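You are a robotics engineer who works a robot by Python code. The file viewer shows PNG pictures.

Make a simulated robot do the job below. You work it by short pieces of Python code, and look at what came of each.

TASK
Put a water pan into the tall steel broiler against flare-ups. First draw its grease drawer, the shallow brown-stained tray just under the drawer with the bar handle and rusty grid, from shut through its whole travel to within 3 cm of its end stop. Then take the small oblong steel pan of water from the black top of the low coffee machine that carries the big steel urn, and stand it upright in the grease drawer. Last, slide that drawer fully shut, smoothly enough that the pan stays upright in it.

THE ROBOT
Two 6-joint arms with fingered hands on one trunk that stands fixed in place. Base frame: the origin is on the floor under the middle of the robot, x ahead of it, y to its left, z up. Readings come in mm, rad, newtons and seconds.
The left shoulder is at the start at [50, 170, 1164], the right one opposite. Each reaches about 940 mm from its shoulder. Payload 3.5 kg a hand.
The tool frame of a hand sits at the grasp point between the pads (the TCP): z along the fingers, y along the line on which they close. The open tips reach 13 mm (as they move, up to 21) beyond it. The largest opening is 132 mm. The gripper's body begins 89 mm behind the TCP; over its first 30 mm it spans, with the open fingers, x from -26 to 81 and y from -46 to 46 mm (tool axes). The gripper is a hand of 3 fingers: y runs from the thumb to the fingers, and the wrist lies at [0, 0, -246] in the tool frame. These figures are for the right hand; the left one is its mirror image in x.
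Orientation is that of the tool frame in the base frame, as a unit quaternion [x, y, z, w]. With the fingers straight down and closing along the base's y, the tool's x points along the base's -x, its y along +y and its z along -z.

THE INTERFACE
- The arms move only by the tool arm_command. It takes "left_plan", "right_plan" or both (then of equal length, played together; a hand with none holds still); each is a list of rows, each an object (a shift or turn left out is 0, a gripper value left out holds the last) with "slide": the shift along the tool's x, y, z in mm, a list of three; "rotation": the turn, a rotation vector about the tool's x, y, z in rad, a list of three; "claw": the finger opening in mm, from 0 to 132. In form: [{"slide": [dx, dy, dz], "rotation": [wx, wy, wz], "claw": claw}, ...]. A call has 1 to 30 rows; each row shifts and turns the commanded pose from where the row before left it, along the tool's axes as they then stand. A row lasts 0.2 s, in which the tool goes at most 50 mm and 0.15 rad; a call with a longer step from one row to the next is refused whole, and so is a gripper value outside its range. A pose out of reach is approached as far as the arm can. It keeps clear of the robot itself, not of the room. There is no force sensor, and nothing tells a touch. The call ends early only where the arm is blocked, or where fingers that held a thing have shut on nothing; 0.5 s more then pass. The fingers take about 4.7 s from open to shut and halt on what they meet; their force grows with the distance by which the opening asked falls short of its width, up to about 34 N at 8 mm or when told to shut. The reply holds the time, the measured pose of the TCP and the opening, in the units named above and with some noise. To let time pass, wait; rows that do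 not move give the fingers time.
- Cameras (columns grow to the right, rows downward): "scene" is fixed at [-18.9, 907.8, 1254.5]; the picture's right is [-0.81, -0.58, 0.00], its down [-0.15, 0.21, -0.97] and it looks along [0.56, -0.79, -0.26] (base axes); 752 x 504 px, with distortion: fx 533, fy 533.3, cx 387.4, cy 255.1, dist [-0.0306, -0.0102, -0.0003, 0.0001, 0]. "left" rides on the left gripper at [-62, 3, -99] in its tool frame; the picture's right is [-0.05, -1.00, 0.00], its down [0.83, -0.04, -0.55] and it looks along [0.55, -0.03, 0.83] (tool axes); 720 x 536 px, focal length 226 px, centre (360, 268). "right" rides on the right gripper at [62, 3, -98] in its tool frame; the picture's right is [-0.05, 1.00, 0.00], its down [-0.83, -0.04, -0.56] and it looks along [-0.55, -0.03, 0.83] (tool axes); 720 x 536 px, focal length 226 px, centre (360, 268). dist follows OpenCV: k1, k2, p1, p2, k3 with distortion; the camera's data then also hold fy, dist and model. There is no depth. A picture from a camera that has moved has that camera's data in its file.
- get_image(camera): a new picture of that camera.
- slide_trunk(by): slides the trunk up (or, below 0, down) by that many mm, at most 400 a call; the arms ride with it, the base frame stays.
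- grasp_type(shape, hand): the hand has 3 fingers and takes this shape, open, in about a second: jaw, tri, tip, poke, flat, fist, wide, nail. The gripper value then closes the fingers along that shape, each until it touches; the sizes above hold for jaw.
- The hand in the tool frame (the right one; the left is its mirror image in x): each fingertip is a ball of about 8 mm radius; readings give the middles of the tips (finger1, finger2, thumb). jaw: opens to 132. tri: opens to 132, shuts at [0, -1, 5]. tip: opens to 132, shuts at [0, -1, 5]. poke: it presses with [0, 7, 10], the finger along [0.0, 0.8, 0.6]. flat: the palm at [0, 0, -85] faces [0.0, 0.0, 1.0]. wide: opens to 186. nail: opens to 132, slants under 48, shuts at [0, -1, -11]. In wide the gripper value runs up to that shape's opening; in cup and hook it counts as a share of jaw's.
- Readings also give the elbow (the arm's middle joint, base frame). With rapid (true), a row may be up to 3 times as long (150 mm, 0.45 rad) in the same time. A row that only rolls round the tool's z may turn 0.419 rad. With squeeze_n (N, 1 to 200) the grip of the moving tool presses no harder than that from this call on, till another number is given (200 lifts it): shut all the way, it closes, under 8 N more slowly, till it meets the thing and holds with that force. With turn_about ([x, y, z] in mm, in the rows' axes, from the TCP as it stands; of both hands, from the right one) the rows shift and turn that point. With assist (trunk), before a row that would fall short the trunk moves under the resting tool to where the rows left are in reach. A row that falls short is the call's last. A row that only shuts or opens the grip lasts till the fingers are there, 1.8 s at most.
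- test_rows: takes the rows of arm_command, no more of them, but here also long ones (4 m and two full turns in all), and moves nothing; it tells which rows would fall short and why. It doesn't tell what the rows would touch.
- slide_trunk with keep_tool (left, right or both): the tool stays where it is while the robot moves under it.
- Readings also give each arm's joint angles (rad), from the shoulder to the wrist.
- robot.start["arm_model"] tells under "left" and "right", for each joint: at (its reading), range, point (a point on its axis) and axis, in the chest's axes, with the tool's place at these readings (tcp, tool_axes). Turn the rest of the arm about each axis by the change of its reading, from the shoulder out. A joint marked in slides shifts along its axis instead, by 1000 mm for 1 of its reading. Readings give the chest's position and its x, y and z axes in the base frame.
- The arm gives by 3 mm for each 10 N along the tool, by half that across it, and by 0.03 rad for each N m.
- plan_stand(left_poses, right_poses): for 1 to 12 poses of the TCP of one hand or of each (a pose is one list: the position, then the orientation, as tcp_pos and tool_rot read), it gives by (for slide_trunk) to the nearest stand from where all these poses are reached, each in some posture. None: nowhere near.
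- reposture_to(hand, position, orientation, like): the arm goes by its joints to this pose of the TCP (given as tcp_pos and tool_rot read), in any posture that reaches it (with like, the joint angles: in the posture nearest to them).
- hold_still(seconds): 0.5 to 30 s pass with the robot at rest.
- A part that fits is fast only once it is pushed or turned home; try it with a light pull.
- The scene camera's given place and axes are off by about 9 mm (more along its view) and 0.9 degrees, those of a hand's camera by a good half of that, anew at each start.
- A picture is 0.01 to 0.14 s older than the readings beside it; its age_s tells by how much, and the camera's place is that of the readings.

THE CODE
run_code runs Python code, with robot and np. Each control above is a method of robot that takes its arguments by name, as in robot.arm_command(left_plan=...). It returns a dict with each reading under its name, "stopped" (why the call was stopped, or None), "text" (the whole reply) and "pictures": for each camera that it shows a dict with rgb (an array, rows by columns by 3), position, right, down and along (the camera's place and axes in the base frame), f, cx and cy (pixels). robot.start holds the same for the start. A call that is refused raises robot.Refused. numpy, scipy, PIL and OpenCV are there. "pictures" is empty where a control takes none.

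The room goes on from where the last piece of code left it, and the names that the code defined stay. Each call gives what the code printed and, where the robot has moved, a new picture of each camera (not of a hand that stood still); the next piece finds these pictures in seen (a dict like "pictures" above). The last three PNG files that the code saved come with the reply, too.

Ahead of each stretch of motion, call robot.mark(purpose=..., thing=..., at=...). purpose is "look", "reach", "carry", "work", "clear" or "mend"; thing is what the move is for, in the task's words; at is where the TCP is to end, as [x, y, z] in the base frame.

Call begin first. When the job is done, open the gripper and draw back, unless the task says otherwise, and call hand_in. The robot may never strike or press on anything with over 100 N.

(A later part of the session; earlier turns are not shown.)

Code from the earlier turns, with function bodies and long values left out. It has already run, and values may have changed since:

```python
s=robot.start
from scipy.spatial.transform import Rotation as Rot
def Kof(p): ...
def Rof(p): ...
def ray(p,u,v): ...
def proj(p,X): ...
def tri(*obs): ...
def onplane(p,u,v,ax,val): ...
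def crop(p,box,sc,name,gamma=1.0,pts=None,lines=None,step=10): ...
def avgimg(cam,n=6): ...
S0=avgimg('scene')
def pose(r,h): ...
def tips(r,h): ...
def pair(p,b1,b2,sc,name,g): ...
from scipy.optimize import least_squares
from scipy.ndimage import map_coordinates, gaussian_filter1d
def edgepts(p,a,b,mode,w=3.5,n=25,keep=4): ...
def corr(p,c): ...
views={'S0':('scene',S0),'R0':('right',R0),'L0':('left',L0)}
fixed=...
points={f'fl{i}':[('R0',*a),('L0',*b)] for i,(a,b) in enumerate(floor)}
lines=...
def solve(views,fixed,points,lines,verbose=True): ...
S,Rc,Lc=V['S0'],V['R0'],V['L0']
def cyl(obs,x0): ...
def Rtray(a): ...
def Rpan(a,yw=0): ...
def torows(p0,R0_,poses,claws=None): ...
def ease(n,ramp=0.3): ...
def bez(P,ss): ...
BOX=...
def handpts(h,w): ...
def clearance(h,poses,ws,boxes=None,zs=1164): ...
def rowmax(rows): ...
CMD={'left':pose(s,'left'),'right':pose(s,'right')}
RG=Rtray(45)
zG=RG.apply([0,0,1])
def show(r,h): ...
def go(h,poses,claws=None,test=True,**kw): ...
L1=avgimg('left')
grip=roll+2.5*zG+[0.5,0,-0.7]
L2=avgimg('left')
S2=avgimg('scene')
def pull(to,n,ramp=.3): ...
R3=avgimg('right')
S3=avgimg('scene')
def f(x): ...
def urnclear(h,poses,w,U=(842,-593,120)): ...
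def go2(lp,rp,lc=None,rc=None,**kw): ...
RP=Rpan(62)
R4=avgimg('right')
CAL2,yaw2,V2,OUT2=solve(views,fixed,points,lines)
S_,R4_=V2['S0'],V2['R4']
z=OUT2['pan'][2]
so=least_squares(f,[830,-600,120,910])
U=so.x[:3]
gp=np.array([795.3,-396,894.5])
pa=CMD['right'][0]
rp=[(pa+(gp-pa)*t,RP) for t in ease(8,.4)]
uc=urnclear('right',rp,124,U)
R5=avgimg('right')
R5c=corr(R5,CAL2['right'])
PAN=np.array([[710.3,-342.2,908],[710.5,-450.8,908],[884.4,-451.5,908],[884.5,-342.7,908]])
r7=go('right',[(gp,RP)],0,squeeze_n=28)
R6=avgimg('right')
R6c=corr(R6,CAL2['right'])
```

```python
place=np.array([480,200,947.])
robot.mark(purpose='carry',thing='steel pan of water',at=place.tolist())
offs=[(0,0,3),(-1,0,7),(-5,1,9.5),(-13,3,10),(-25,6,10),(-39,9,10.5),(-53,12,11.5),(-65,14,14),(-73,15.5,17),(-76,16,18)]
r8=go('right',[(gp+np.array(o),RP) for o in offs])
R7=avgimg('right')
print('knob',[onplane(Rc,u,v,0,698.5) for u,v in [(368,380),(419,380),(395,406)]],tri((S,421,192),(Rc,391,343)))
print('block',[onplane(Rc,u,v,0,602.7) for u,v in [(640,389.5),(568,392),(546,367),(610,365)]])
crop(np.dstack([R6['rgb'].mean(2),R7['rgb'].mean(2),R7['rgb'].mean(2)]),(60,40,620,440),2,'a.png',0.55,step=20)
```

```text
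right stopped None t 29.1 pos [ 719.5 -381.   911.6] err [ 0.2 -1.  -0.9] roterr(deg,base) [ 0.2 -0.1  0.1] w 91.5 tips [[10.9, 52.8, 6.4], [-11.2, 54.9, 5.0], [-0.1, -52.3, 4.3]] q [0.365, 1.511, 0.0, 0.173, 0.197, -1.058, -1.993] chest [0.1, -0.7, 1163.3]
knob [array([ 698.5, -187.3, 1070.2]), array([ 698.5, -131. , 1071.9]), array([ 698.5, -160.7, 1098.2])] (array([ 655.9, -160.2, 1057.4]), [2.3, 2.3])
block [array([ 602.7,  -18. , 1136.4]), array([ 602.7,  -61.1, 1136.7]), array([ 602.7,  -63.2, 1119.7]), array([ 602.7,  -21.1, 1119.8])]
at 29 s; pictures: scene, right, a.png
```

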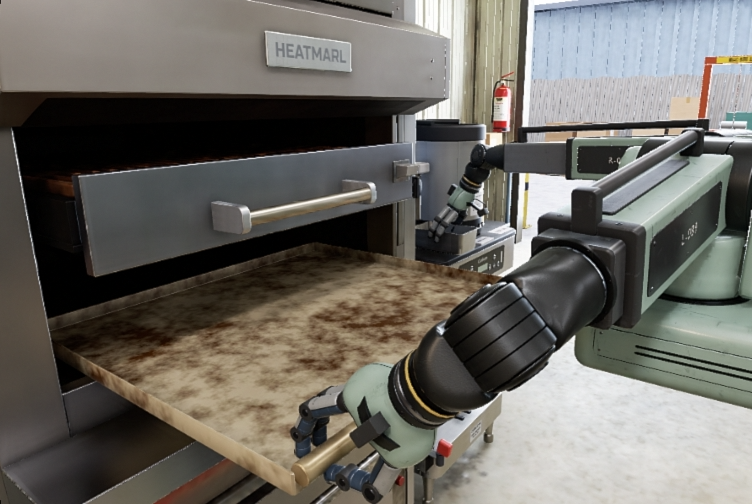

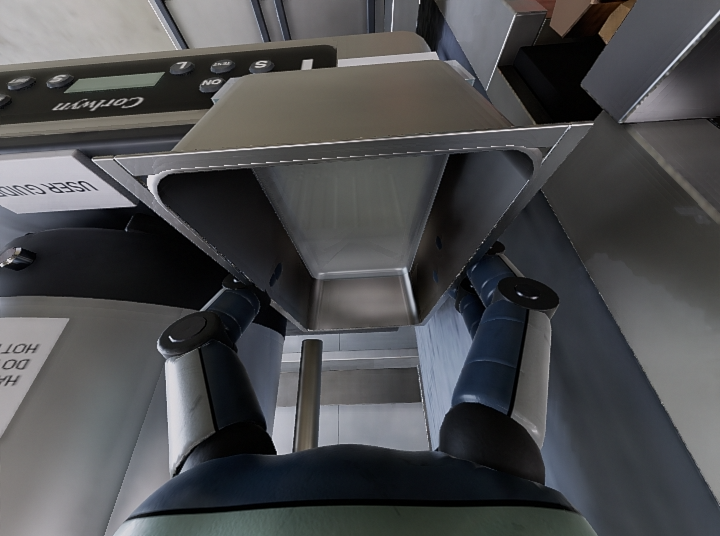

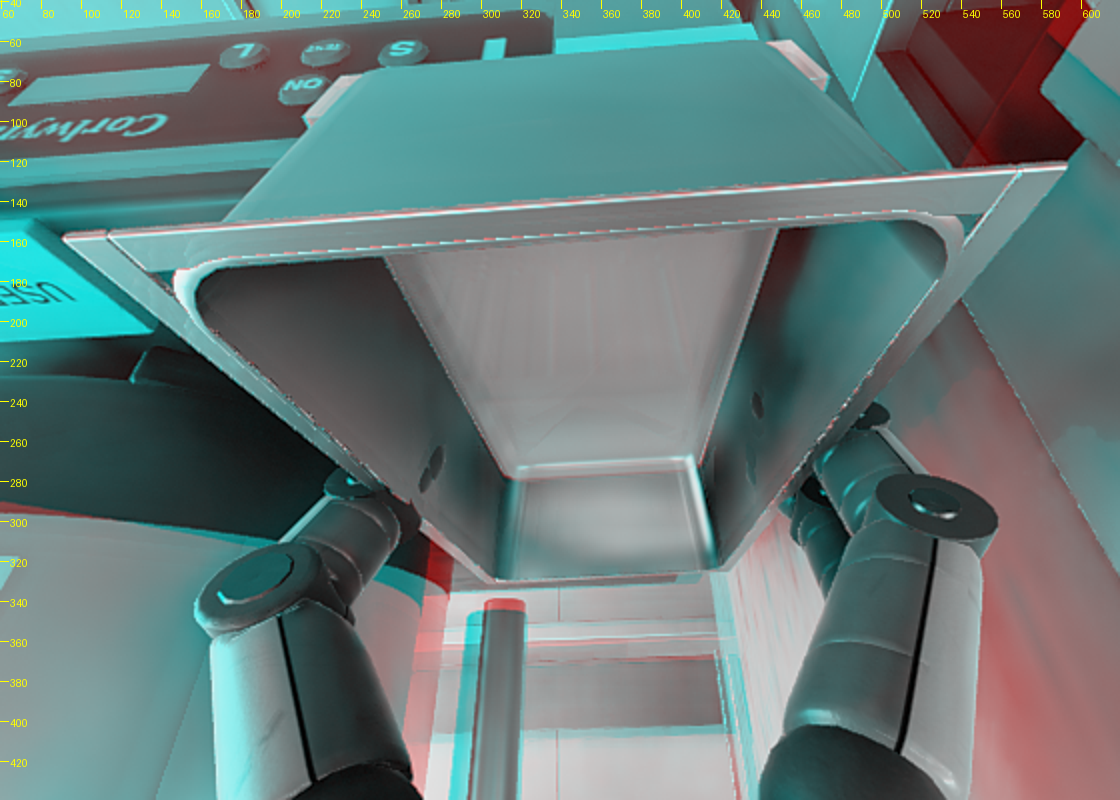

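```python
BOX.pop('lever');BOX['knob']=([652,-190,1040],[700,-128,1102]);BOX['tray']=([280,-68,895],[890,-55,926])
pg,Rg=pose(r7,'right')
PP=np.array([[x,y,z] for z,mx in [(908,0),(848,9)] for x in np.linspace(710+mx,884.5-mx,7) for y in np.linspace(-451+mx,-342-mx,5)])
PPt=Rg.inv().apply(PP-pg)
def panclear(poses):
    best={}
    for i,(p,R) in enumerate(poses):
        X=p+R.apply(PPt)
        for n_,(lo,hi) in BOX.items():
            d=np.linalg.norm(np.maximum(0,np.maximum(np.array(lo)-X,X-np.array(hi))),axis=1).min()
            if n_ not in best or d<best[n_][0]:best[n_]=(round(d),i)
        d=(np.linalg.norm(X[:,:2]-U[:2],axis=1)-U[2]).min()
        if 'urn' not in best or d<best['urn'][0]:best['urn']=(round(d),i)
    print('pan',{k:v for k,v in best.items() if v[0]<90})
pa=CMD['right'][0];n=28;ss=np.clip(ease(n,.3),0,1)
hover=np.array([490,230,968.])
X=bez([pa,[590,-365,985],[500,-210,1010],[490,20,1005],[490,200,1005],hover],ss)
yw=90*np.clip(np.r_[0,0,ease(n-6,.35),1,1,1,1],0,1)
rp=[(x,Rpan(62,a)) for x,a in zip(X,yw)]
clearance('right',rp,100);panclear(rp);rows=torows(*CMD['right'],rp);print(rowmax(rows));print(np.c_[X,yw][::2])
print('acc',np.abs(np.diff(np.vstack([pa,pa,X,X[-1]]),2,axis=0)).max()/.04)
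print(robot.test_rows(right_plan=rows)['text'])
# tray floor height from texture between two left views (tray shut)
def ortho(p,z,xs,ys):
    G=np.array([[x,y,z] for x in xs for y in ys]);uv=proj(p,G)
    from scipy.ndimage import gaussian_filter
    a=map_coordinates(np.log(p['rgb'].mean(2)+5),[uv[:,1],uv[:,0]],order=1).reshape(len(xs),len(ys));return gaussian_filter(a,1)-gaussian_filter(a,8)
def ncc(a,b): a=a-a.mean();b=b-b.mean();return (a*b).sum()/np.sqrt((a*a).sum()*(b*b).sum())
A_=corr(R3,CAL2['right']);B_=corr(S3,CAL2['scene'])
print([(z,round(ncc(ortho(A_,z,np.arange(470,570,2.),np.arange(20,240,2.)),ortho(B_,z,np.arange(470,570,2.),np.arange(20,240,2.))),2)) for z in range(890,912,2)])
A_=corr(L1,CAL2['left']);B_=corr(S0,CAL2['scene'])
print([(z,round(ncc(ortho(A_,z,np.arange(735,850,1.5),np.arange(470,560,1.5)),ortho(B_,z,np.arange(735,850,1.5),np.arange(470,560,1.5))),2)) for z in range(890,912,2)])
```

```text
{'upper': (74, 17), 'handle': (19, 26), 'block': (59, 16), 'knob': (79, 12), 'coffee': (40, 0), 'tray': (48, 14)} r 405 591 pitch 61 85
pan {'colR': (38, 7), 'panel': (60, 7), 'upper': (47, 13), 'handle': (65, 18), 'block': (85, 15), 'knob': (34, 11), 'coffee': (19, 0), 'tray': (24, 12), 'rod': (31, 0), 'urn': (46, 0)}
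(np.float64(32.785935752603564), np.float64(0.0956540957911884))
[[ 716.6 -379.7  914.     0. ]
 [ 696.1 -375.4  925.2    0.6]
 [ 659.3 -359.4  944.     4.9]
 [ 616.7 -324.3  963.8   12.8]
 [ 579.5 -273.3  979.2   23.1]
 [ 551.5 -215.   989.4   34. ]
 [ 530.9 -153.1  995.8   45. ]
 [ 515.8  -89.4  999.4   56. ]
 [ 505.1  -24.8 1000.8   66.9]
 [ 497.7   40.4 1000.1   77.2]
 [ 493.1  105.2  997.    85.1]
 [ 490.8  163.7  990.9   89.4]
 [ 490.1  207.   981.3   90. ]
 [ 490.   227.9  970.2   90. ]]
acc 154.5350756478271
right hand would fall short: row 12, 13 (row 12: joint 3 at its end (1 is at the shoulder); short by 33.0 mm and 0.087 rad; another posture of the arm reaches the last pose; with assist the robot looks for a place from which the rows are in reach)
right fingertips at the last pose, as now bent (base frame): [[437.0, 221.0, 956.0], [435.0, 242.0, 968.0], [543.0, 231.0, 964.0]]
[(890, np.float64(0.04)), (892, np.float64(-0.09)), (894, np.float64(-0.21)), (896, np.float64(-0.12)), (898, np.float64(0.13)), (900, np.float64(0.35)), (902, np.float64(0.3)), (904, np.float64(0.11)), (906, np.float64(0.12)), (908, np.float64(0.25)), (910, np.float64(0.19))]
[(890, np.float64(0.0)), (892, np.float64(0.15)), (894, np.float64(0.31)), (896, np.float64(0.46)), (898, np.float64(0.56)), (900, np.float64(0.57)), (902, np.float64(0.48)), (904, np.float64(0.39)), (906, np.float64(0.35)), (908, np.float64(0.21)), (910, np.float64(0.09))]
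at 29 s; pictures: scene
```

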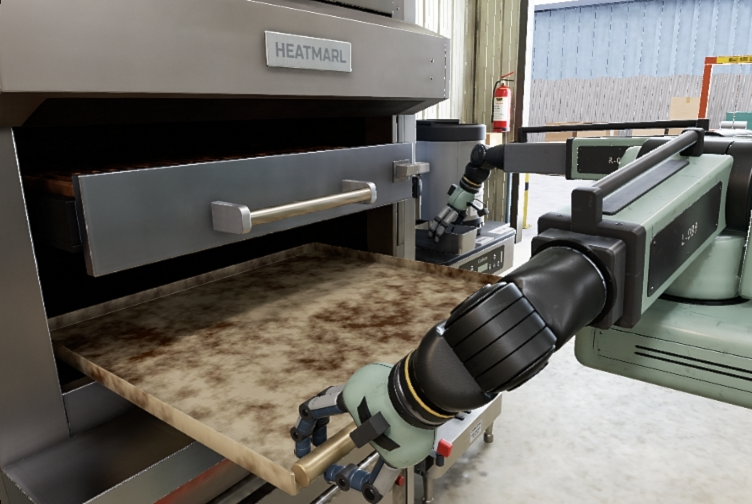

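```python
hover=np.array([470,220,964.]);RE=Rpan(62,90)
Wa=pa+RP.apply([0,0,-246]);Wb=hover+RE.apply([0,0,-246])
W=bez([Wa,[490,-375,1200],[475,-290,1225],[478,-100,1225],[470,80,1222],Wb],ss)
yw=90*np.clip(np.r_[0,0,ease(n-8,.3),np.ones(6)],0,1)
rp=[(w+Rpan(62,a).apply([0,0,246]),Rpan(62,a)) for w,a in zip(W,yw)];X=np.array([p for p,_ in rp])
clearance('right',rp,100);panclear(rp);rows=torows(*CMD['right'],rp);print(rowmax(rows));print(np.c_[X,yw][::2])
print('acc',np.abs(np.diff(np.vstack([pa,pa,X,X[-1]]),2,axis=0)).max()/.04)
print(robot.test_rows(right_plan=rows)['text'])
```

```text
{'colR': (69, 10), 'upper': (50, 14), 'handle': (36, 20), 'block': (38, 14), 'knob': (43, 11), 'coffee': (39, 0), 'tray': (47, 12)} r 433 591 pitch 61 85
pan {'colR': (8, 9), 'panel': (43, 7), 'upper': (42, 13), 'handle': (65, 17), 'block': (85, 14), 'knob': (30, 11), 'coffee': (19, 0), 'tray': (23, 11), 'rod': (31, 0), 'urn': (45, 0)}
(np.float64(37.318366659172966), np.float64(0.10029796823783936))
[[ 717.2 -379.9  913.8    0. ]
 [ 701.2 -376.7  923.8    0.8]
 [ 671.8 -356.8  942.6    6.4]
 [ 636.1 -311.9  965.    16.3]
 [ 605.2 -247.3  982.1   27.8]
 [ 580.1 -178.4  992.    39.3]
 [ 556.6 -110.6  997.6   50.7]
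 [ 533.   -45.8 1000.2   62.2]
 [ 508.8   15.  1000.6   73.7]
 [ 487.3   71.   999.    83.6]
 [ 474.2  123.4  994.8   89.2]
 [ 471.3  169.7  987.5   90. ]
 [ 470.4  203.3  977.    90. ]
 [ 470.   218.6  966.    90. ]]
acc 167.841223330403
every row is in reach
right fingertips at the last pose, as now bent (base frame): [[417.0, 211.0, 953.0], [415.0, 232.0, 965.0], [523.0, 221.0, 960.0]]
at 29 s; pictures: scene
```

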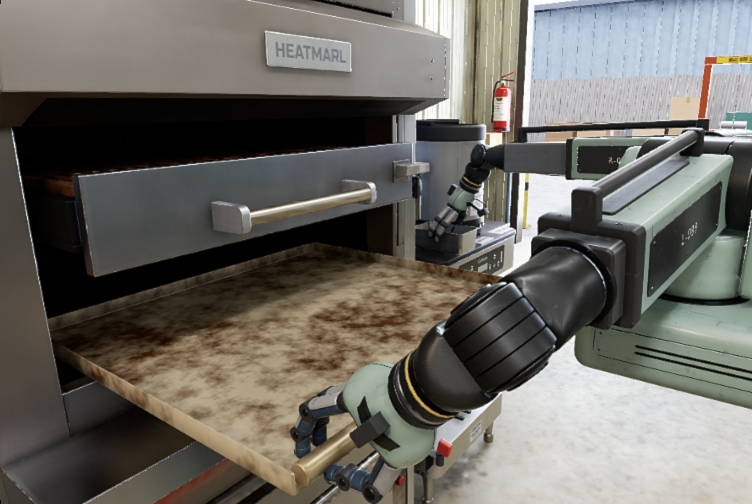

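```python
def mk(c1,c2,c3,m):
    X=bez([pa,c1,c2,c3,[470,190,1005],hover],ss);yw=90*np.clip(np.r_[0,ease(m,.25),np.ones(n-1-m)],0,1)
    return [(x,Rpan(62,a)) for x,a in zip(X,yw)]
def score(rp):
    rmin=min(np.linalg.norm(p+R.apply([0,0,-246])-[50,-170,1164]) for p,R in rp)
    X=np.vstack([p+R.apply(PPt) for p,R in rp]);c=[]
    for k in('colR','knob','upper'):
        lo,hi=BOX[k];c.append(np.linalg.norm(np.maximum(0,np.maximum(np.array(lo)-X,X-np.array(hi))),axis=1).min())
    return rmin,min(c),np.linalg.norm(np.diff([p for p,_ in rp],axis=0),axis=1).sum()
res=[]
for x1 in(560,600):
  for x2 in(510,540,570):
    for y2 in(-260,-210):
      for x3 in(490,520):
        for m in(16,18):
            a=([x1,-375,985],[x2,y2,1005],[x3,20,1005],m);res.append((score(mk(*a)),a))
ok=sorted([r for r in res if r[0][0]>=433],key=lambda r:-r[0][1]);print(ok[:4])
rp=mk(*ok[0][1]);X=np.array([p for p,_ in rp])
clearance('right',rp,100);panclear(rp);rows=torows(*CMD['right'],rp);print(rowmax(rows));print(X[::3])
print(robot.test_rows(right_plan=rows)['text'])
```

```text
[((np.float64(449.3393334699999), np.float64(41.098106655657105), np.float64(722.9579826269994)), ([560, -375, 985], [510, -260, 1005], [490, 20, 1005], 16)), ((np.float64(450.82847240650614), np.float64(40.861277013536785), np.float64(716.6820945443827)), ([560, -375, 985], [510, -210, 1005], [490, 20, 1005], 16)), ((np.float64(436.0088913913971), np.float64(39.34942457228443), np.float64(716.6820945443827)), ([560, -375, 985], [510, -210, 1005], [490, 20, 1005], 18)), ((np.float64(460.9801308191856), np.float64(39.33801784112079), np.float64(714.017119846851)), ([560, -375, 985], [510, -210, 1005], [520, 20, 1005], 16))]
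{'upper': (63, 15), 'handle': (33, 21), 'block': (51, 16), 'knob': (66, 12), 'coffee': (39, 0), 'tray': (48, 15)} r 449 591 pitch 61 96
pan {'colR': (52, 9), 'panel': (77, 6), 'upper': (60, 12), 'handle': (69, 18), 'knob': (41, 10), 'coffee': (19, 0), 'tray': (24, 12), 'rod': (31, 0), 'urn': (45, 0)}
(np.float64(33.15055538711202), np.float64(0.1196721441334017))
[[ 716.5 -379.9  913.8]
 [ 676.5 -374.7  931.9]
 [ 607.6 -338.9  962.3]
 [ 554.1 -259.5  984.1]
 [ 523.2 -165.7  994.6]
 [ 503.2  -68.4  998.9]
 [ 488.9   30.   998.6]
 [ 478.   126.1  992.8]
 [ 471.3  197.5  978.6]
 [ 470.   220.   964. ]]
right hand would fall short: row 14, 15 (row 14: joint 6 at its end (1 is at the shoulder); short by 30.0 mm and 0.122 rad; another posture of the arm reaches the last pose; with assist the robot looks for a place from which the rows are in reach)
right fingertips at the last pose, as now bent (base frame): [[417.0, 212.0, 953.0], [415.0, 232.0, 965.0], [523.0, 221.0, 960.0]]
at 29 s; pictures: scene
```

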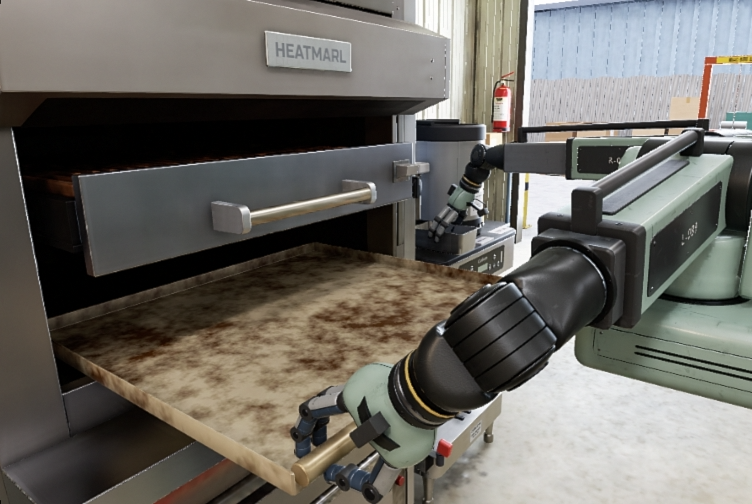

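```python
AM=s['arm_model']
def fk(h,q):
    m=AM[h];p=np.array(m['tcp'],float);R=Rot.from_matrix(np.array(m['tool_axes']).T)
    for j in reversed(range(7)):
        if j==2: continue
        d=q[j]-m['at'][j];a=np.array(m['axis'][j]);c=np.array(m['point'][j])
        if m['slides'][j]: p=p+a*d*1000
        else: Q=Rot.from_rotvec(a*d);p=c+Q.apply(p-c);R=Q*R
    return p+[0,-0.7,1163.5],R
def ikpath(h,poses,q0):
    out=[];q=np.array(q0,float)
    for p,R in poses:
        def f_(x):
            a,B=fk(h,np.insert(x,2,0));return np.r_[(a-p)/200,(B*R.inv()).as_rotvec()]
        q=np.insert(least_squares(f_,np.delete(q,2),method='lm',xtol=1e-5).x,2,0);out.append(q)
    return np.array(out)
def mk2(c1,c2,c3,ky):
    X=bez([pa,c1,c2,c3,[470,190,1005],hover],ss)
    from scipy.interpolate import PchipInterpolator
    yw=PchipInterpolator([0,1,6,12,17,24,28],[0,0,ky[0],ky[1],ky[2],90,90])(np.arange(1,n+1))
    return [(x,Rpan(62,a)) for x,a in zip(X,yw)]
for a in [([560,-375,985],[525,-230,1005],[510,20,1005],(18,52,74)),([560,-375,985],[535,-240,1005],[515,20,1005],(18,50,72)),([560,-375,985],[520,-240,1005],[510,20,1005],(22,56,76))]:
    rp=mk2(*a);Q=ikpath('right',rp,r8['right_joint angles']);print(np.array(score(rp)),Q.min(0).round(3).tolist(),Q.max(0).round(3).tolist(),robot.test_rows(right_plan=torows(*CMD['right'],rp))['text'][:60])
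```

```text
[428.8  36.1 714.6] [-0.58, 1.515, 0.0, 0.009, 0.192, -1.524, -2.788] [0.432, 1.693, 0.0, 0.17, 0.46, -1.061, -1.989] every row is in reach
right fingertips at the last pose, as 
[428.4  34.4 713.8] [-0.58, 1.515, 0.0, 0.008, 0.192, -1.506, -2.749] [0.432, 1.693, 0.0, 0.17, 0.452, -1.061, -1.989] every row is in reach
right fingertips at the last pose, as 
[432.3  37.5 716.7] [-0.58, 1.515, 0.0, 0.012, 0.192, -1.545, -2.837] [0.445, 1.692, 0.0, 0.17, 0.468, -1.061, -1.989] every row is in reach
right fingertips at the last pose, as
at 29 s; pictures: scene
```

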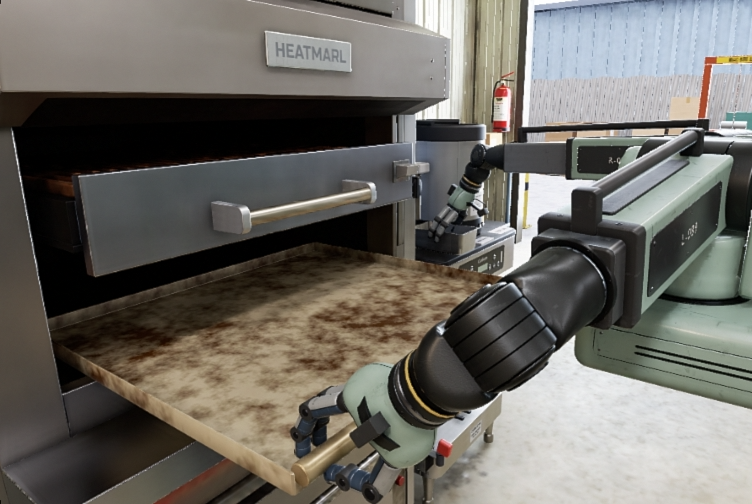

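```python
rp=mk2([560,-375,985],[528,-240,1005],[512,20,1005],(21,55,75));print(np.array(score(rp)))
clearance('right',rp,100);panclear(rp)
robot.mark(purpose='carry',thing='steel pan of water',at=[470,220,945])
r9=go('right',rp);show(r9,'left')
R8=avgimg('right');S8=avgimg('scene');L8=avgimg('left')
p,R=pose(r9,'right');Xp=p+R.apply(PPt);print(Xp[[0,4,30,34,35,39,65,69]])
crop(S8,(300,240,460,370),8,'a.png',0.7,pts=proj(S_,Xp[[0,4,30,34,35,39,65,69]]))
```

```text
[433.   36.3 715.2]
{'upper': (61, 15), 'handle': (28, 21), 'block': (48, 16), 'knob': (64, 12), 'coffee': (39, 0), 'tray': (48, 15)} r 433 591 pitch 61 88
pan {'colR': (45, 9), 'panel': (72, 9), 'upper': (50, 13), 'handle': (67, 18), 'block': (88, 15), 'knob': (36, 11), 'coffee': (19, 0), 'tray': (23, 12), 'rod': (31, 0), 'urn': (45, 0)}
right stopped None t 36.0 pos [470.7 220.  963.2] err [ 0.7  0.  -0.8] roterr(deg,base) [ 0.1 -0.1 -0. ] w 91.5 tips [[10.9, 52.8, 6.4], [-11.2, 54.9, 5.0], [-0.1, -52.3, 4.3]] q [-0.574, 1.604, 0.0, 0.08, 0.419, -1.34, -2.608] chest [0.2, 1.5, 1164.4]
left stopped None t 36.0 pos [292.5 583.5 922.4] err [-1.1  1.5  0.6] roterr(deg,base) [-0.3  0.5 -0.2] w 18.1 tips [[-12.1, 19.5, 6.7], [11.9, 19.3, 7.2], [0.4, -15.5, 2.0]] q [1.403, 1.415, 0.0, 0.005, 0.792, -1.349, -1.562] chest [0.2, 1.5, 1164.4]
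[[523.7 134.7 977.7]
 [414.7 135.1 977.2]
 [524.2 309.2 977.8]
 [415.2 309.6 977.3]
 [515.  143.8 917.6]
 [424.  144.1 917.2]
 [515.5 300.3 917.8]
 [424.5 300.6 917.4]]
at 36 s; pictures: scene, right, a.png
```

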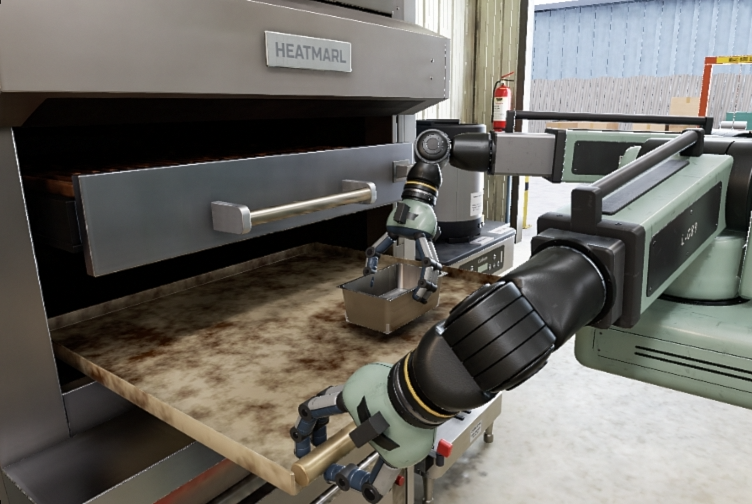

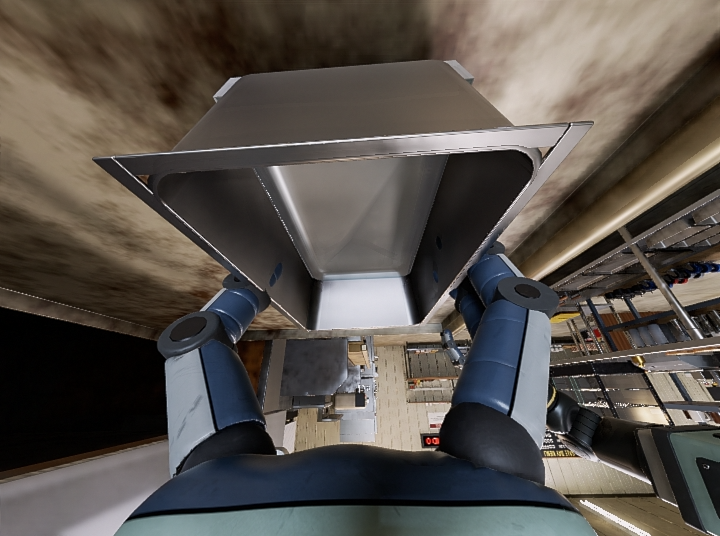

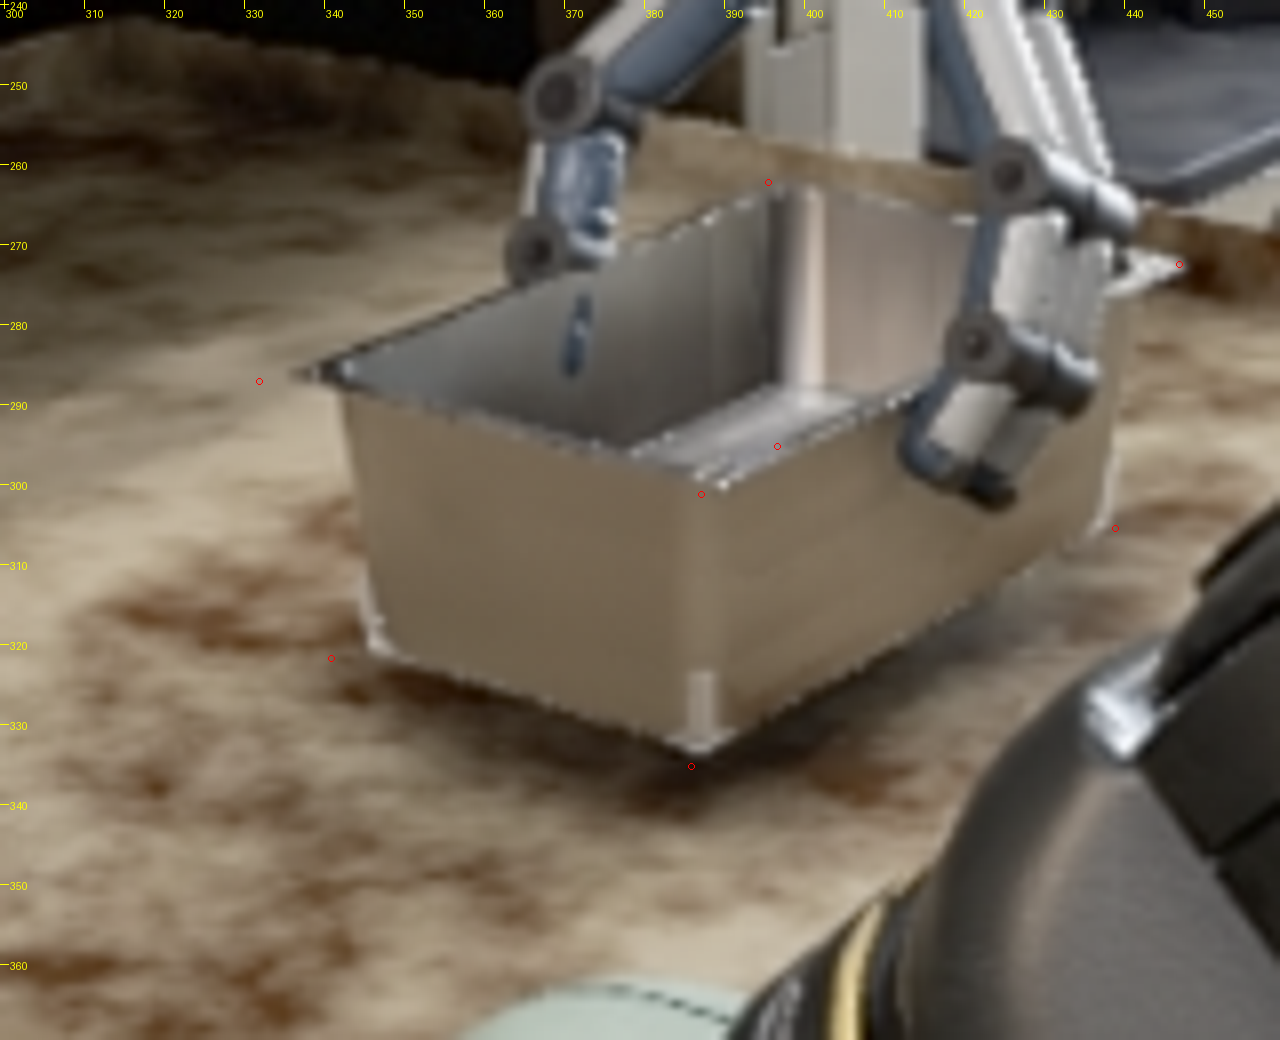

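```python
setp=np.array([470,220,944.])
r10=go('right',[(hover+(setp-hover)*t,RE) for t in ease(6,.45)]);show(r10,'left')
R9=avgimg('right');S9=avgimg('scene')
crop(S9,(300,240,460,370),7,'a.png',0.7)
crop(np.dstack([R8['rgb'].mean(2),R9['rgb'].mean(2),R9['rgb'].mean(2)]),(60,20,620,400),2,'b.png',0.7,step=20)
A_=corr(R8,CAL2['right']);B_=corr(R9,CAL2['right']);C_=corr(R3,CAL2['right'])
xs=np.arange(420,540,1.);ys=np.arange(125,138,1.)
print([(z,round(float(ncc(ortho(A_,z,np.arange(545,600,1.),np.arange(130,165,1.)),ortho(B_,z,np.arange(545,600,1.),np.arange(130,165,1.)))),2)) for z in range(890,912,2)])
```

```text
right stopped None t 37.4 pos [470.1 219.1 946.6] err [ 0.1 -0.9  2.6] roterr(deg,base) [ 0.3  0.2 -0. ] w 91.6 tips [[12.1, 53.5, 5.8], [-11.2, 54.9, 5.0], [-0.1, -52.3, 4.3]] q [-0.571, 1.571, 0.0, 0.08, 0.428, -1.312, -2.623] chest [-0.0, 1.5, 1164.6]
left stopped None t 37.4 pos [292.5 583.5 922.4] err [-1.1  1.5  0.6] roterr(deg,base) [-0.3  0.3 -0.1] w 18.1 tips [[-12.7, 20.0, 7.3], [11.9, 19.3, 7.2], [0.4, -15.5, 2.0]] q [1.403, 1.415, 0.0, 0.005, 0.792, -1.349, -1.562] chest [-0.0, 1.5, 1164.6]
[(890, 0.21), (892, 0.21), (894, 0.23), (896, 0.2), (898, 0.24), (900, 0.23), (902, 0.22), (904, 0.2), (906, 0.18), (908, 0.15), (910, 0.13)]
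at 37 s; pictures: scene, right, a.png, b.png
```

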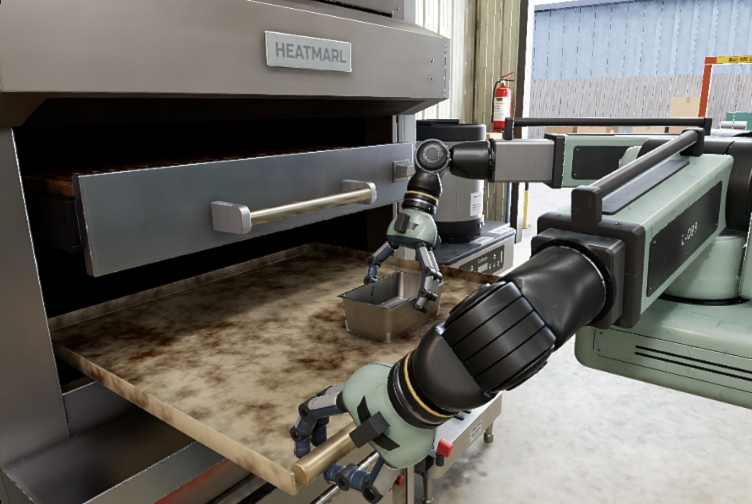

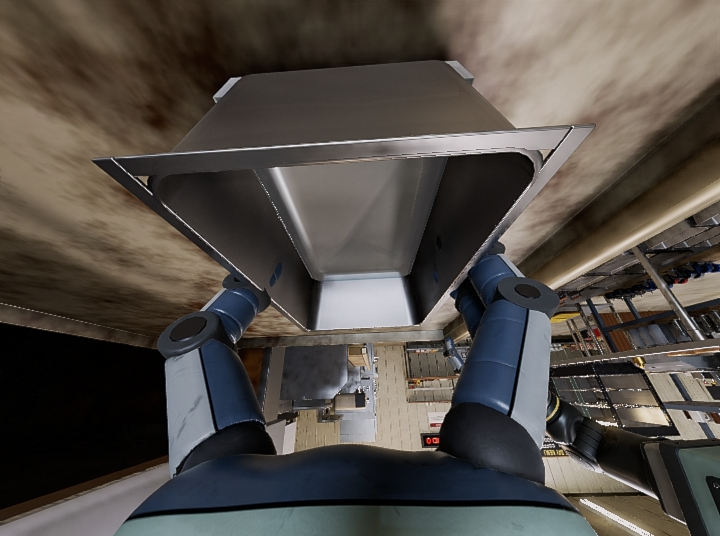

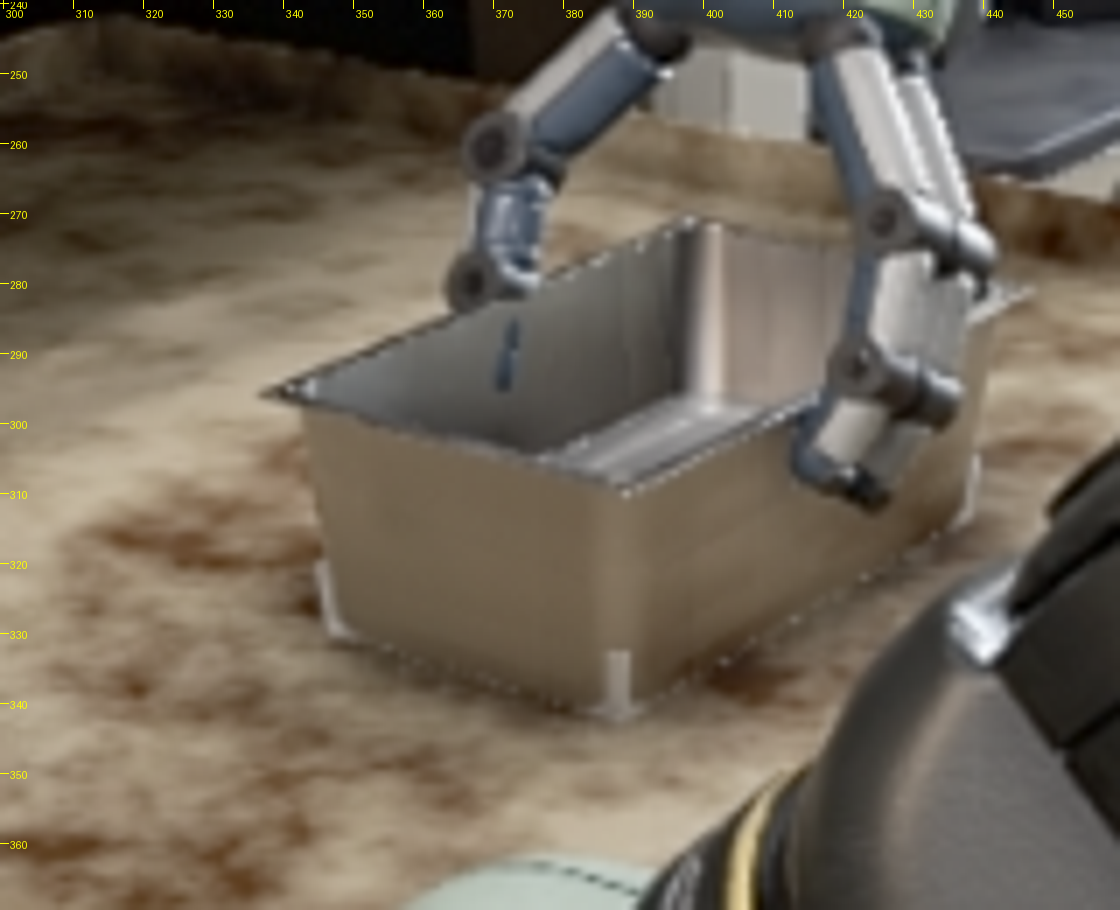

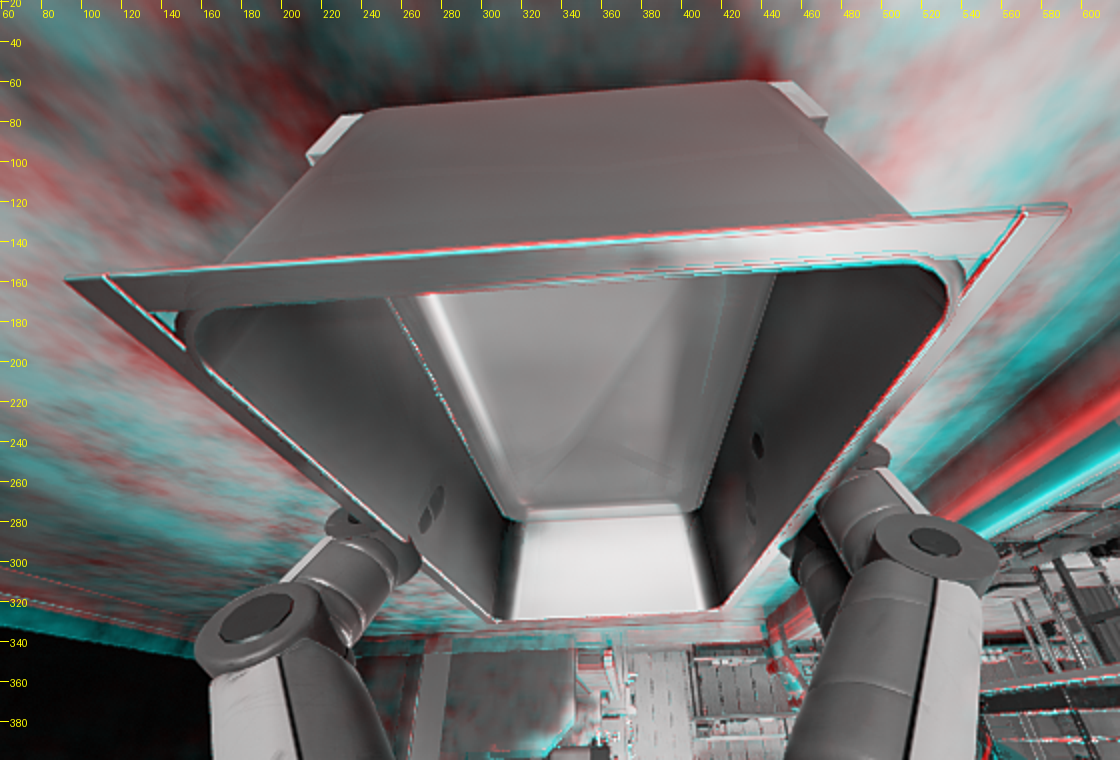

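```python
zE=RE.apply([0,0,1]);away=np.array([440,160,1050.])
X=bez([setp,setp-75*zE,away],np.clip(ease(8,.35),0,1))
rp=[(setp,RE)]+[(x,RE) for x in X]
clearance('right',rp,132);print(X)
robot.mark(purpose='clear',thing='steel pan of water',at=away.tolist())
r11=go('right',rp,130);show(r11,'left')
S10=avgimg('scene');R10=avgimg('right')
crop(S10,(300,240,460,370),7,'a.png',0.7)
crop(S10,(20,170,420,370),3,'b.png',0.35,step=20)
print('under upper drawer',onplane(S_,72,253,1,617),onplane(S_,36,238,1,617))
```

```text
{'handle': (18, 6)} r 457 502 pitch 75 89
[[ 470.   217.2  949.2]
 [ 469.3  209.8  963. ]
 [ 467.3  199.9  981.2]
 [ 463.6  189.8  999.4]
 [ 458.   179.7 1017.1]
 [ 450.4  169.9 1033.8]
 [ 443.1  162.6 1045.8]
 [ 440.   160.  1050. ]]
right stopped None t 40.6 pos [ 439.9  157.5 1048.9] err [-0.1 -2.5 -1.1] roterr(deg,base) [ 0.1 -0.  -0.2] w 130.2 tips [[12.4, 72.6, 5.0], [-11.3, 73.3, 4.3], [-0.2, -73.9, 4.8]] q [-0.496, 1.798, 0.0, 0.035, 0.428, -1.548, -2.599] chest [0.1, 1.4, 1164.4]
left stopped None t 40.6 pos [292.5 583.5 922.4] err [-1.1  1.5  0.6] roterr(deg,base) [-0.3  0.3 -0.1] w 18.1 tips [[-12.7, 20.0, 7.3], [11.9, 20.1, 6.8], [0.4, -15.5, 2.0]] q [1.403, 1.415, 0.0, 0.005, 0.792, -1.349, -1.562] chest [0.1, 1.4, 1164.4]
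under upper drawer [ 692.6  617.  1076.9] [ 803.1  617.  1081.7]
at 41 s; pictures: scene, right, a.png, b.png
```

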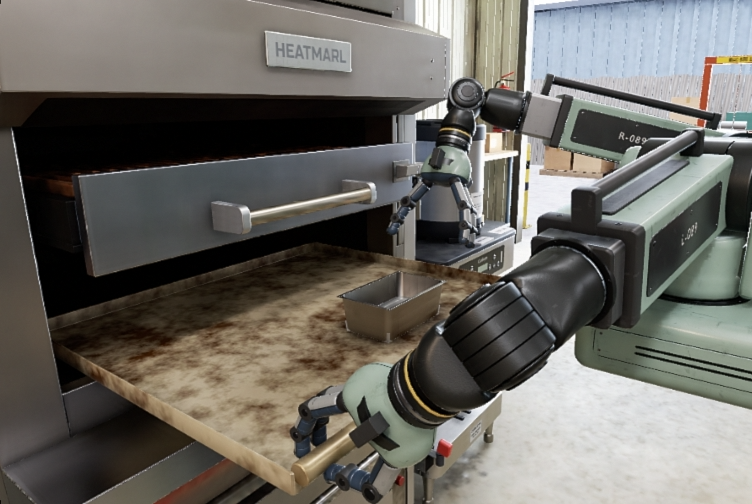

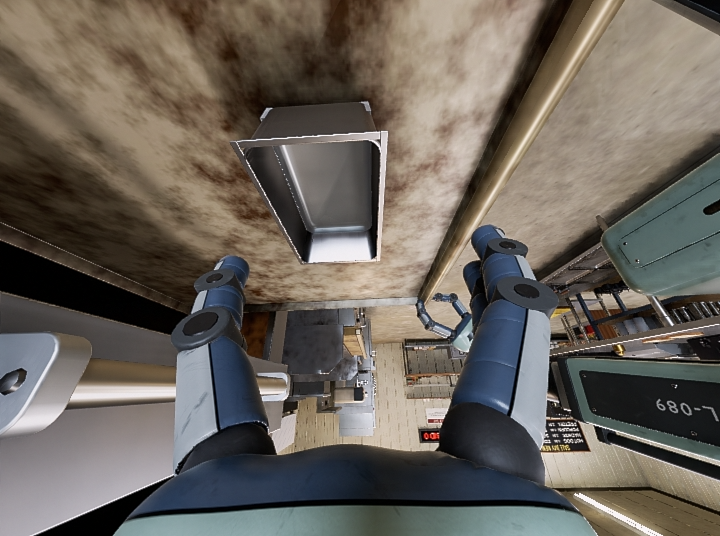

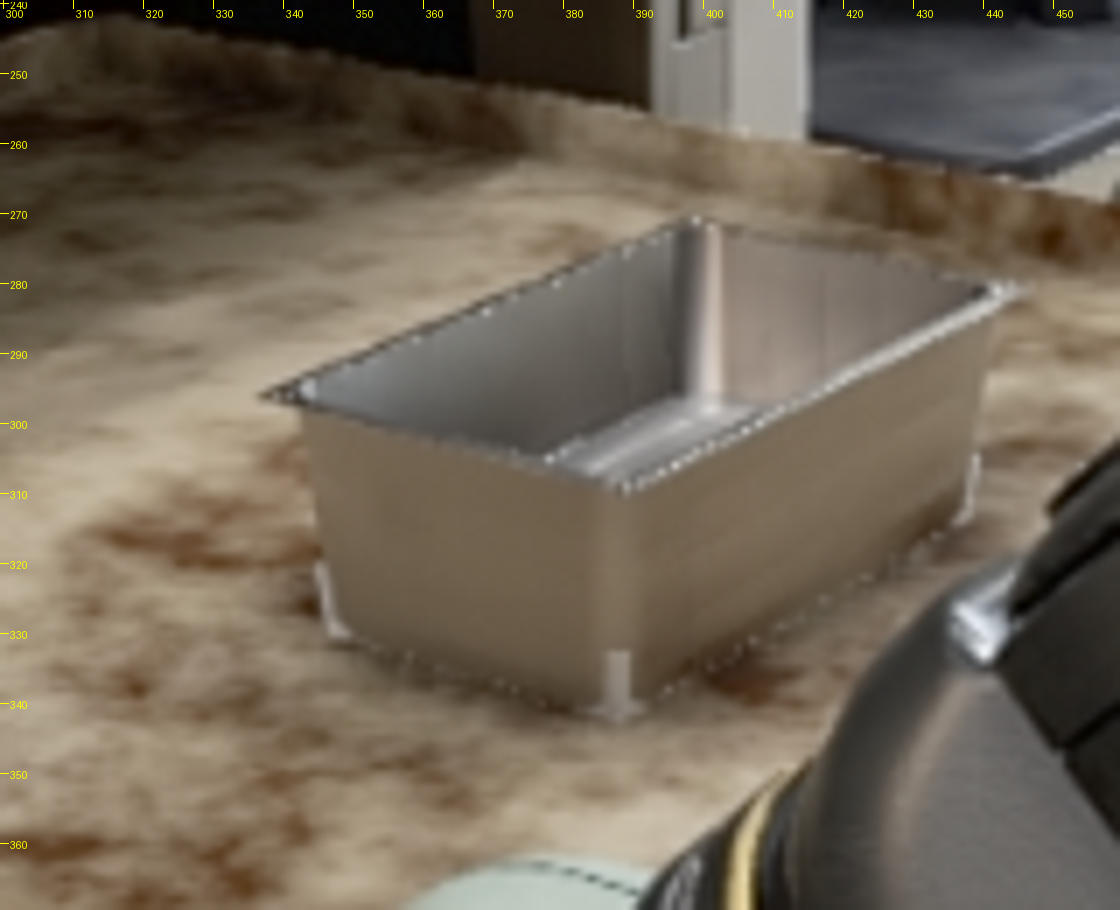

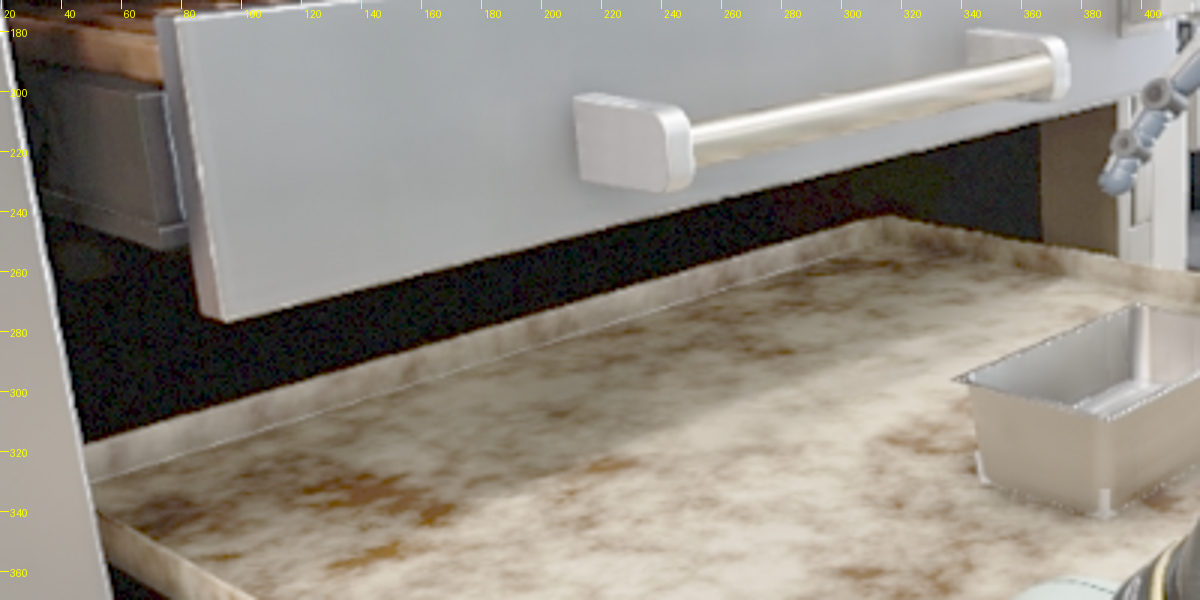

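```python
robot.mark(purpose='work',thing='grease drawer',at=(grip+[3,0,0]).tolist())
pa=CMD['left'][0];pb=grip+[3,0,0];t=np.arange(1,31)/30;mj=10*t**3-15*t**4+6*t**5
r12=go('left',[(pa+(pb-pa)*u,RG) for u in mj],squeeze_n=20)
S11=avgimg('scene');L11=avgimg('left')
ov=lambda a,b:np.dstack([a['rgb'].mean(2),b['rgb'].mean(2),b['rgb'].mean(2)])
crop(ov(S2,S11),(40,280,240,400),6,'a.png',0.6)
crop(ov(L2,L11),(120,0,620,420),2,'b.png',0.6,step=20)
```

```text
left stopped None t 46.6 pos [670.9 583.6 922.9] err [-5.7  1.6  1.1] roterr(deg,base) [-0.1  0.4 -0.1] w 18.1 tips [[-12.6, 19.1, 6.8], [12.2, 18.6, 5.9], [0.4, -15.5, 2.0]] q [0.744, 1.464, 0.0, 0.194, 0.63, -0.942, -0.986] chest [-0.8, 1.1, 1162.9]
at 47 s; pictures: scene, left, a.png, b.png
```

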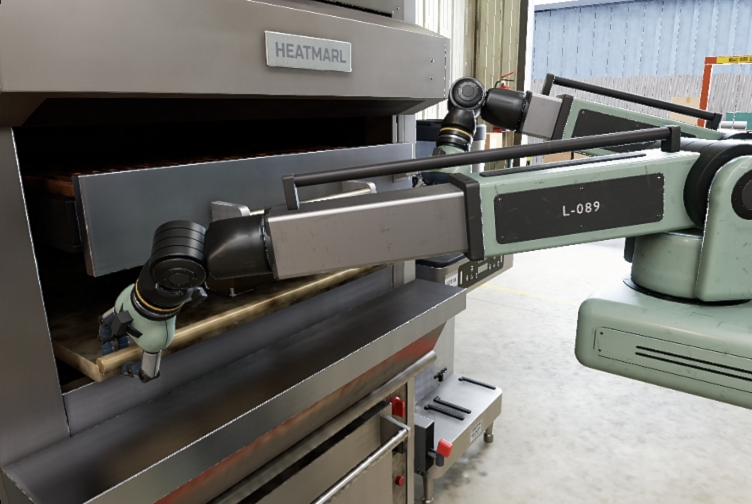

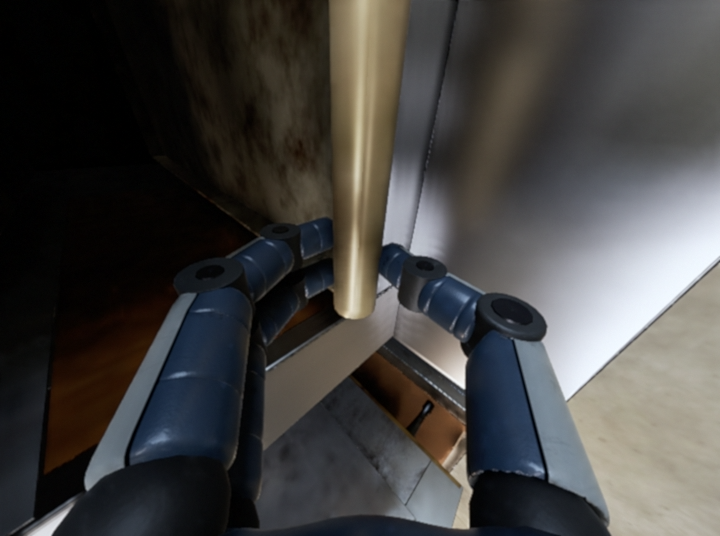

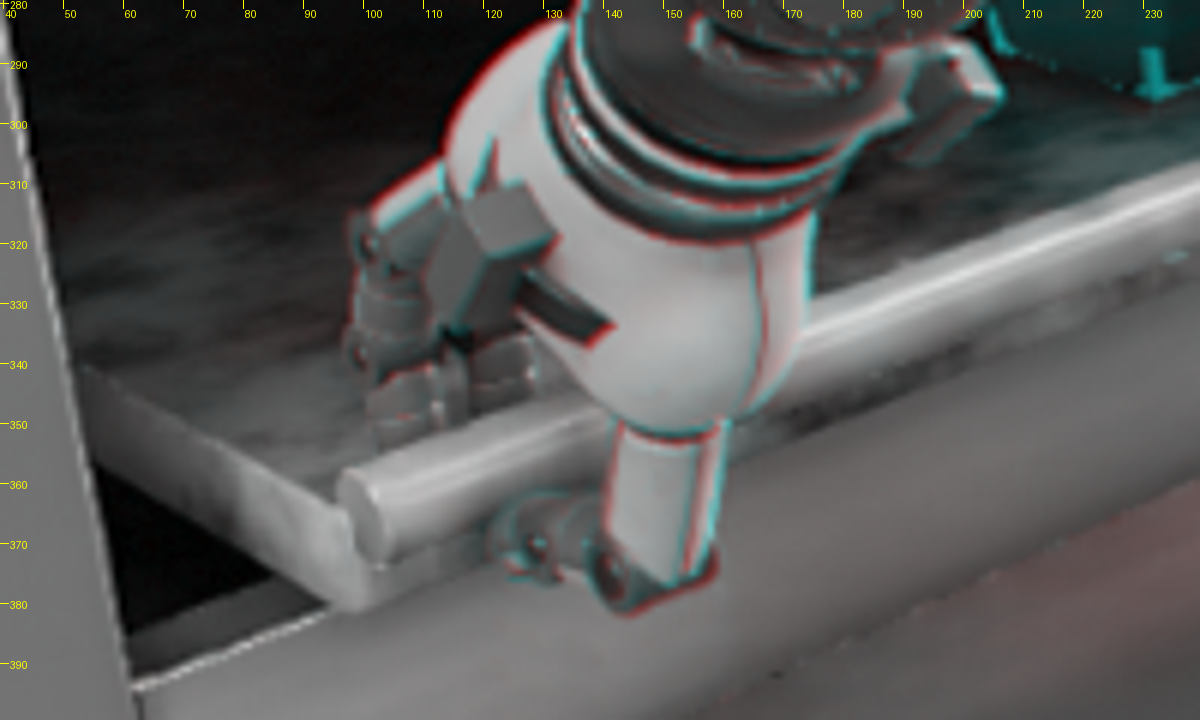

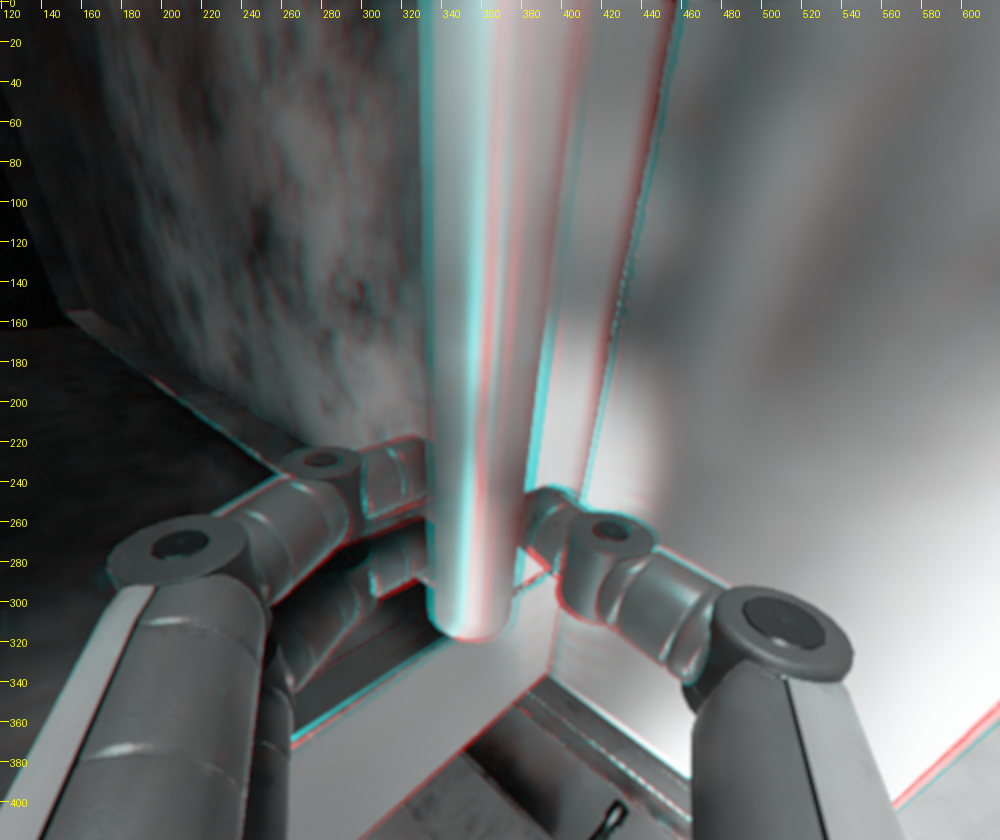

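```python
pa=CMD['left'][0];end=np.array([535,582,1000.])
X=bez([pa,pa-55*zG,end],np.clip(ease(9,.35),0,1))
lp=[(pa,RG)]+[(x,RG) for x in X]
clearance('left',lp,[60]*5+[66,72,78,84,90])
robot.mark(purpose='clear',thing='grease drawer',at=end.tolist())
r13=go('left',lp,[58,58,58,58,62,67,72,77,82,87])
S12=avgimg('scene');R12=avgimg('right')
crop(ov(S0,S12),(0,90,540,504),2,'a.png',0.6,step=40)
crop(S12,(60,200,340,400),5,'b.png',0.45,step=20)
crop(R12,(0,0,720,536),2,'c.png',0.5,step=40)
```

```text
{'shelf': (51, 0), 'colL': (52, 0), 'panel': (30, 0), 'upper': (19, 0), 'handle': (66, 4)} r 516 616 pitch 53 66
left stopped None t 50.1 pos [ 535.6  582.3 1001.3] err [0.6 0.3 1.3] roterr(deg,base) [-0.1  0.1 -0.1] w 85.3 tips [[-12.0, 50.8, 5.6], [12.4, 51.0, 5.3], [0.7, -52.8, 3.7]] q [0.923, 1.595, 0.0, 0.096, 0.667, -1.152, -1.065] chest [-0.1, 0.2, 1163.0]
at 50 s; pictures: scene, left, a.png, b.png, c.png
```

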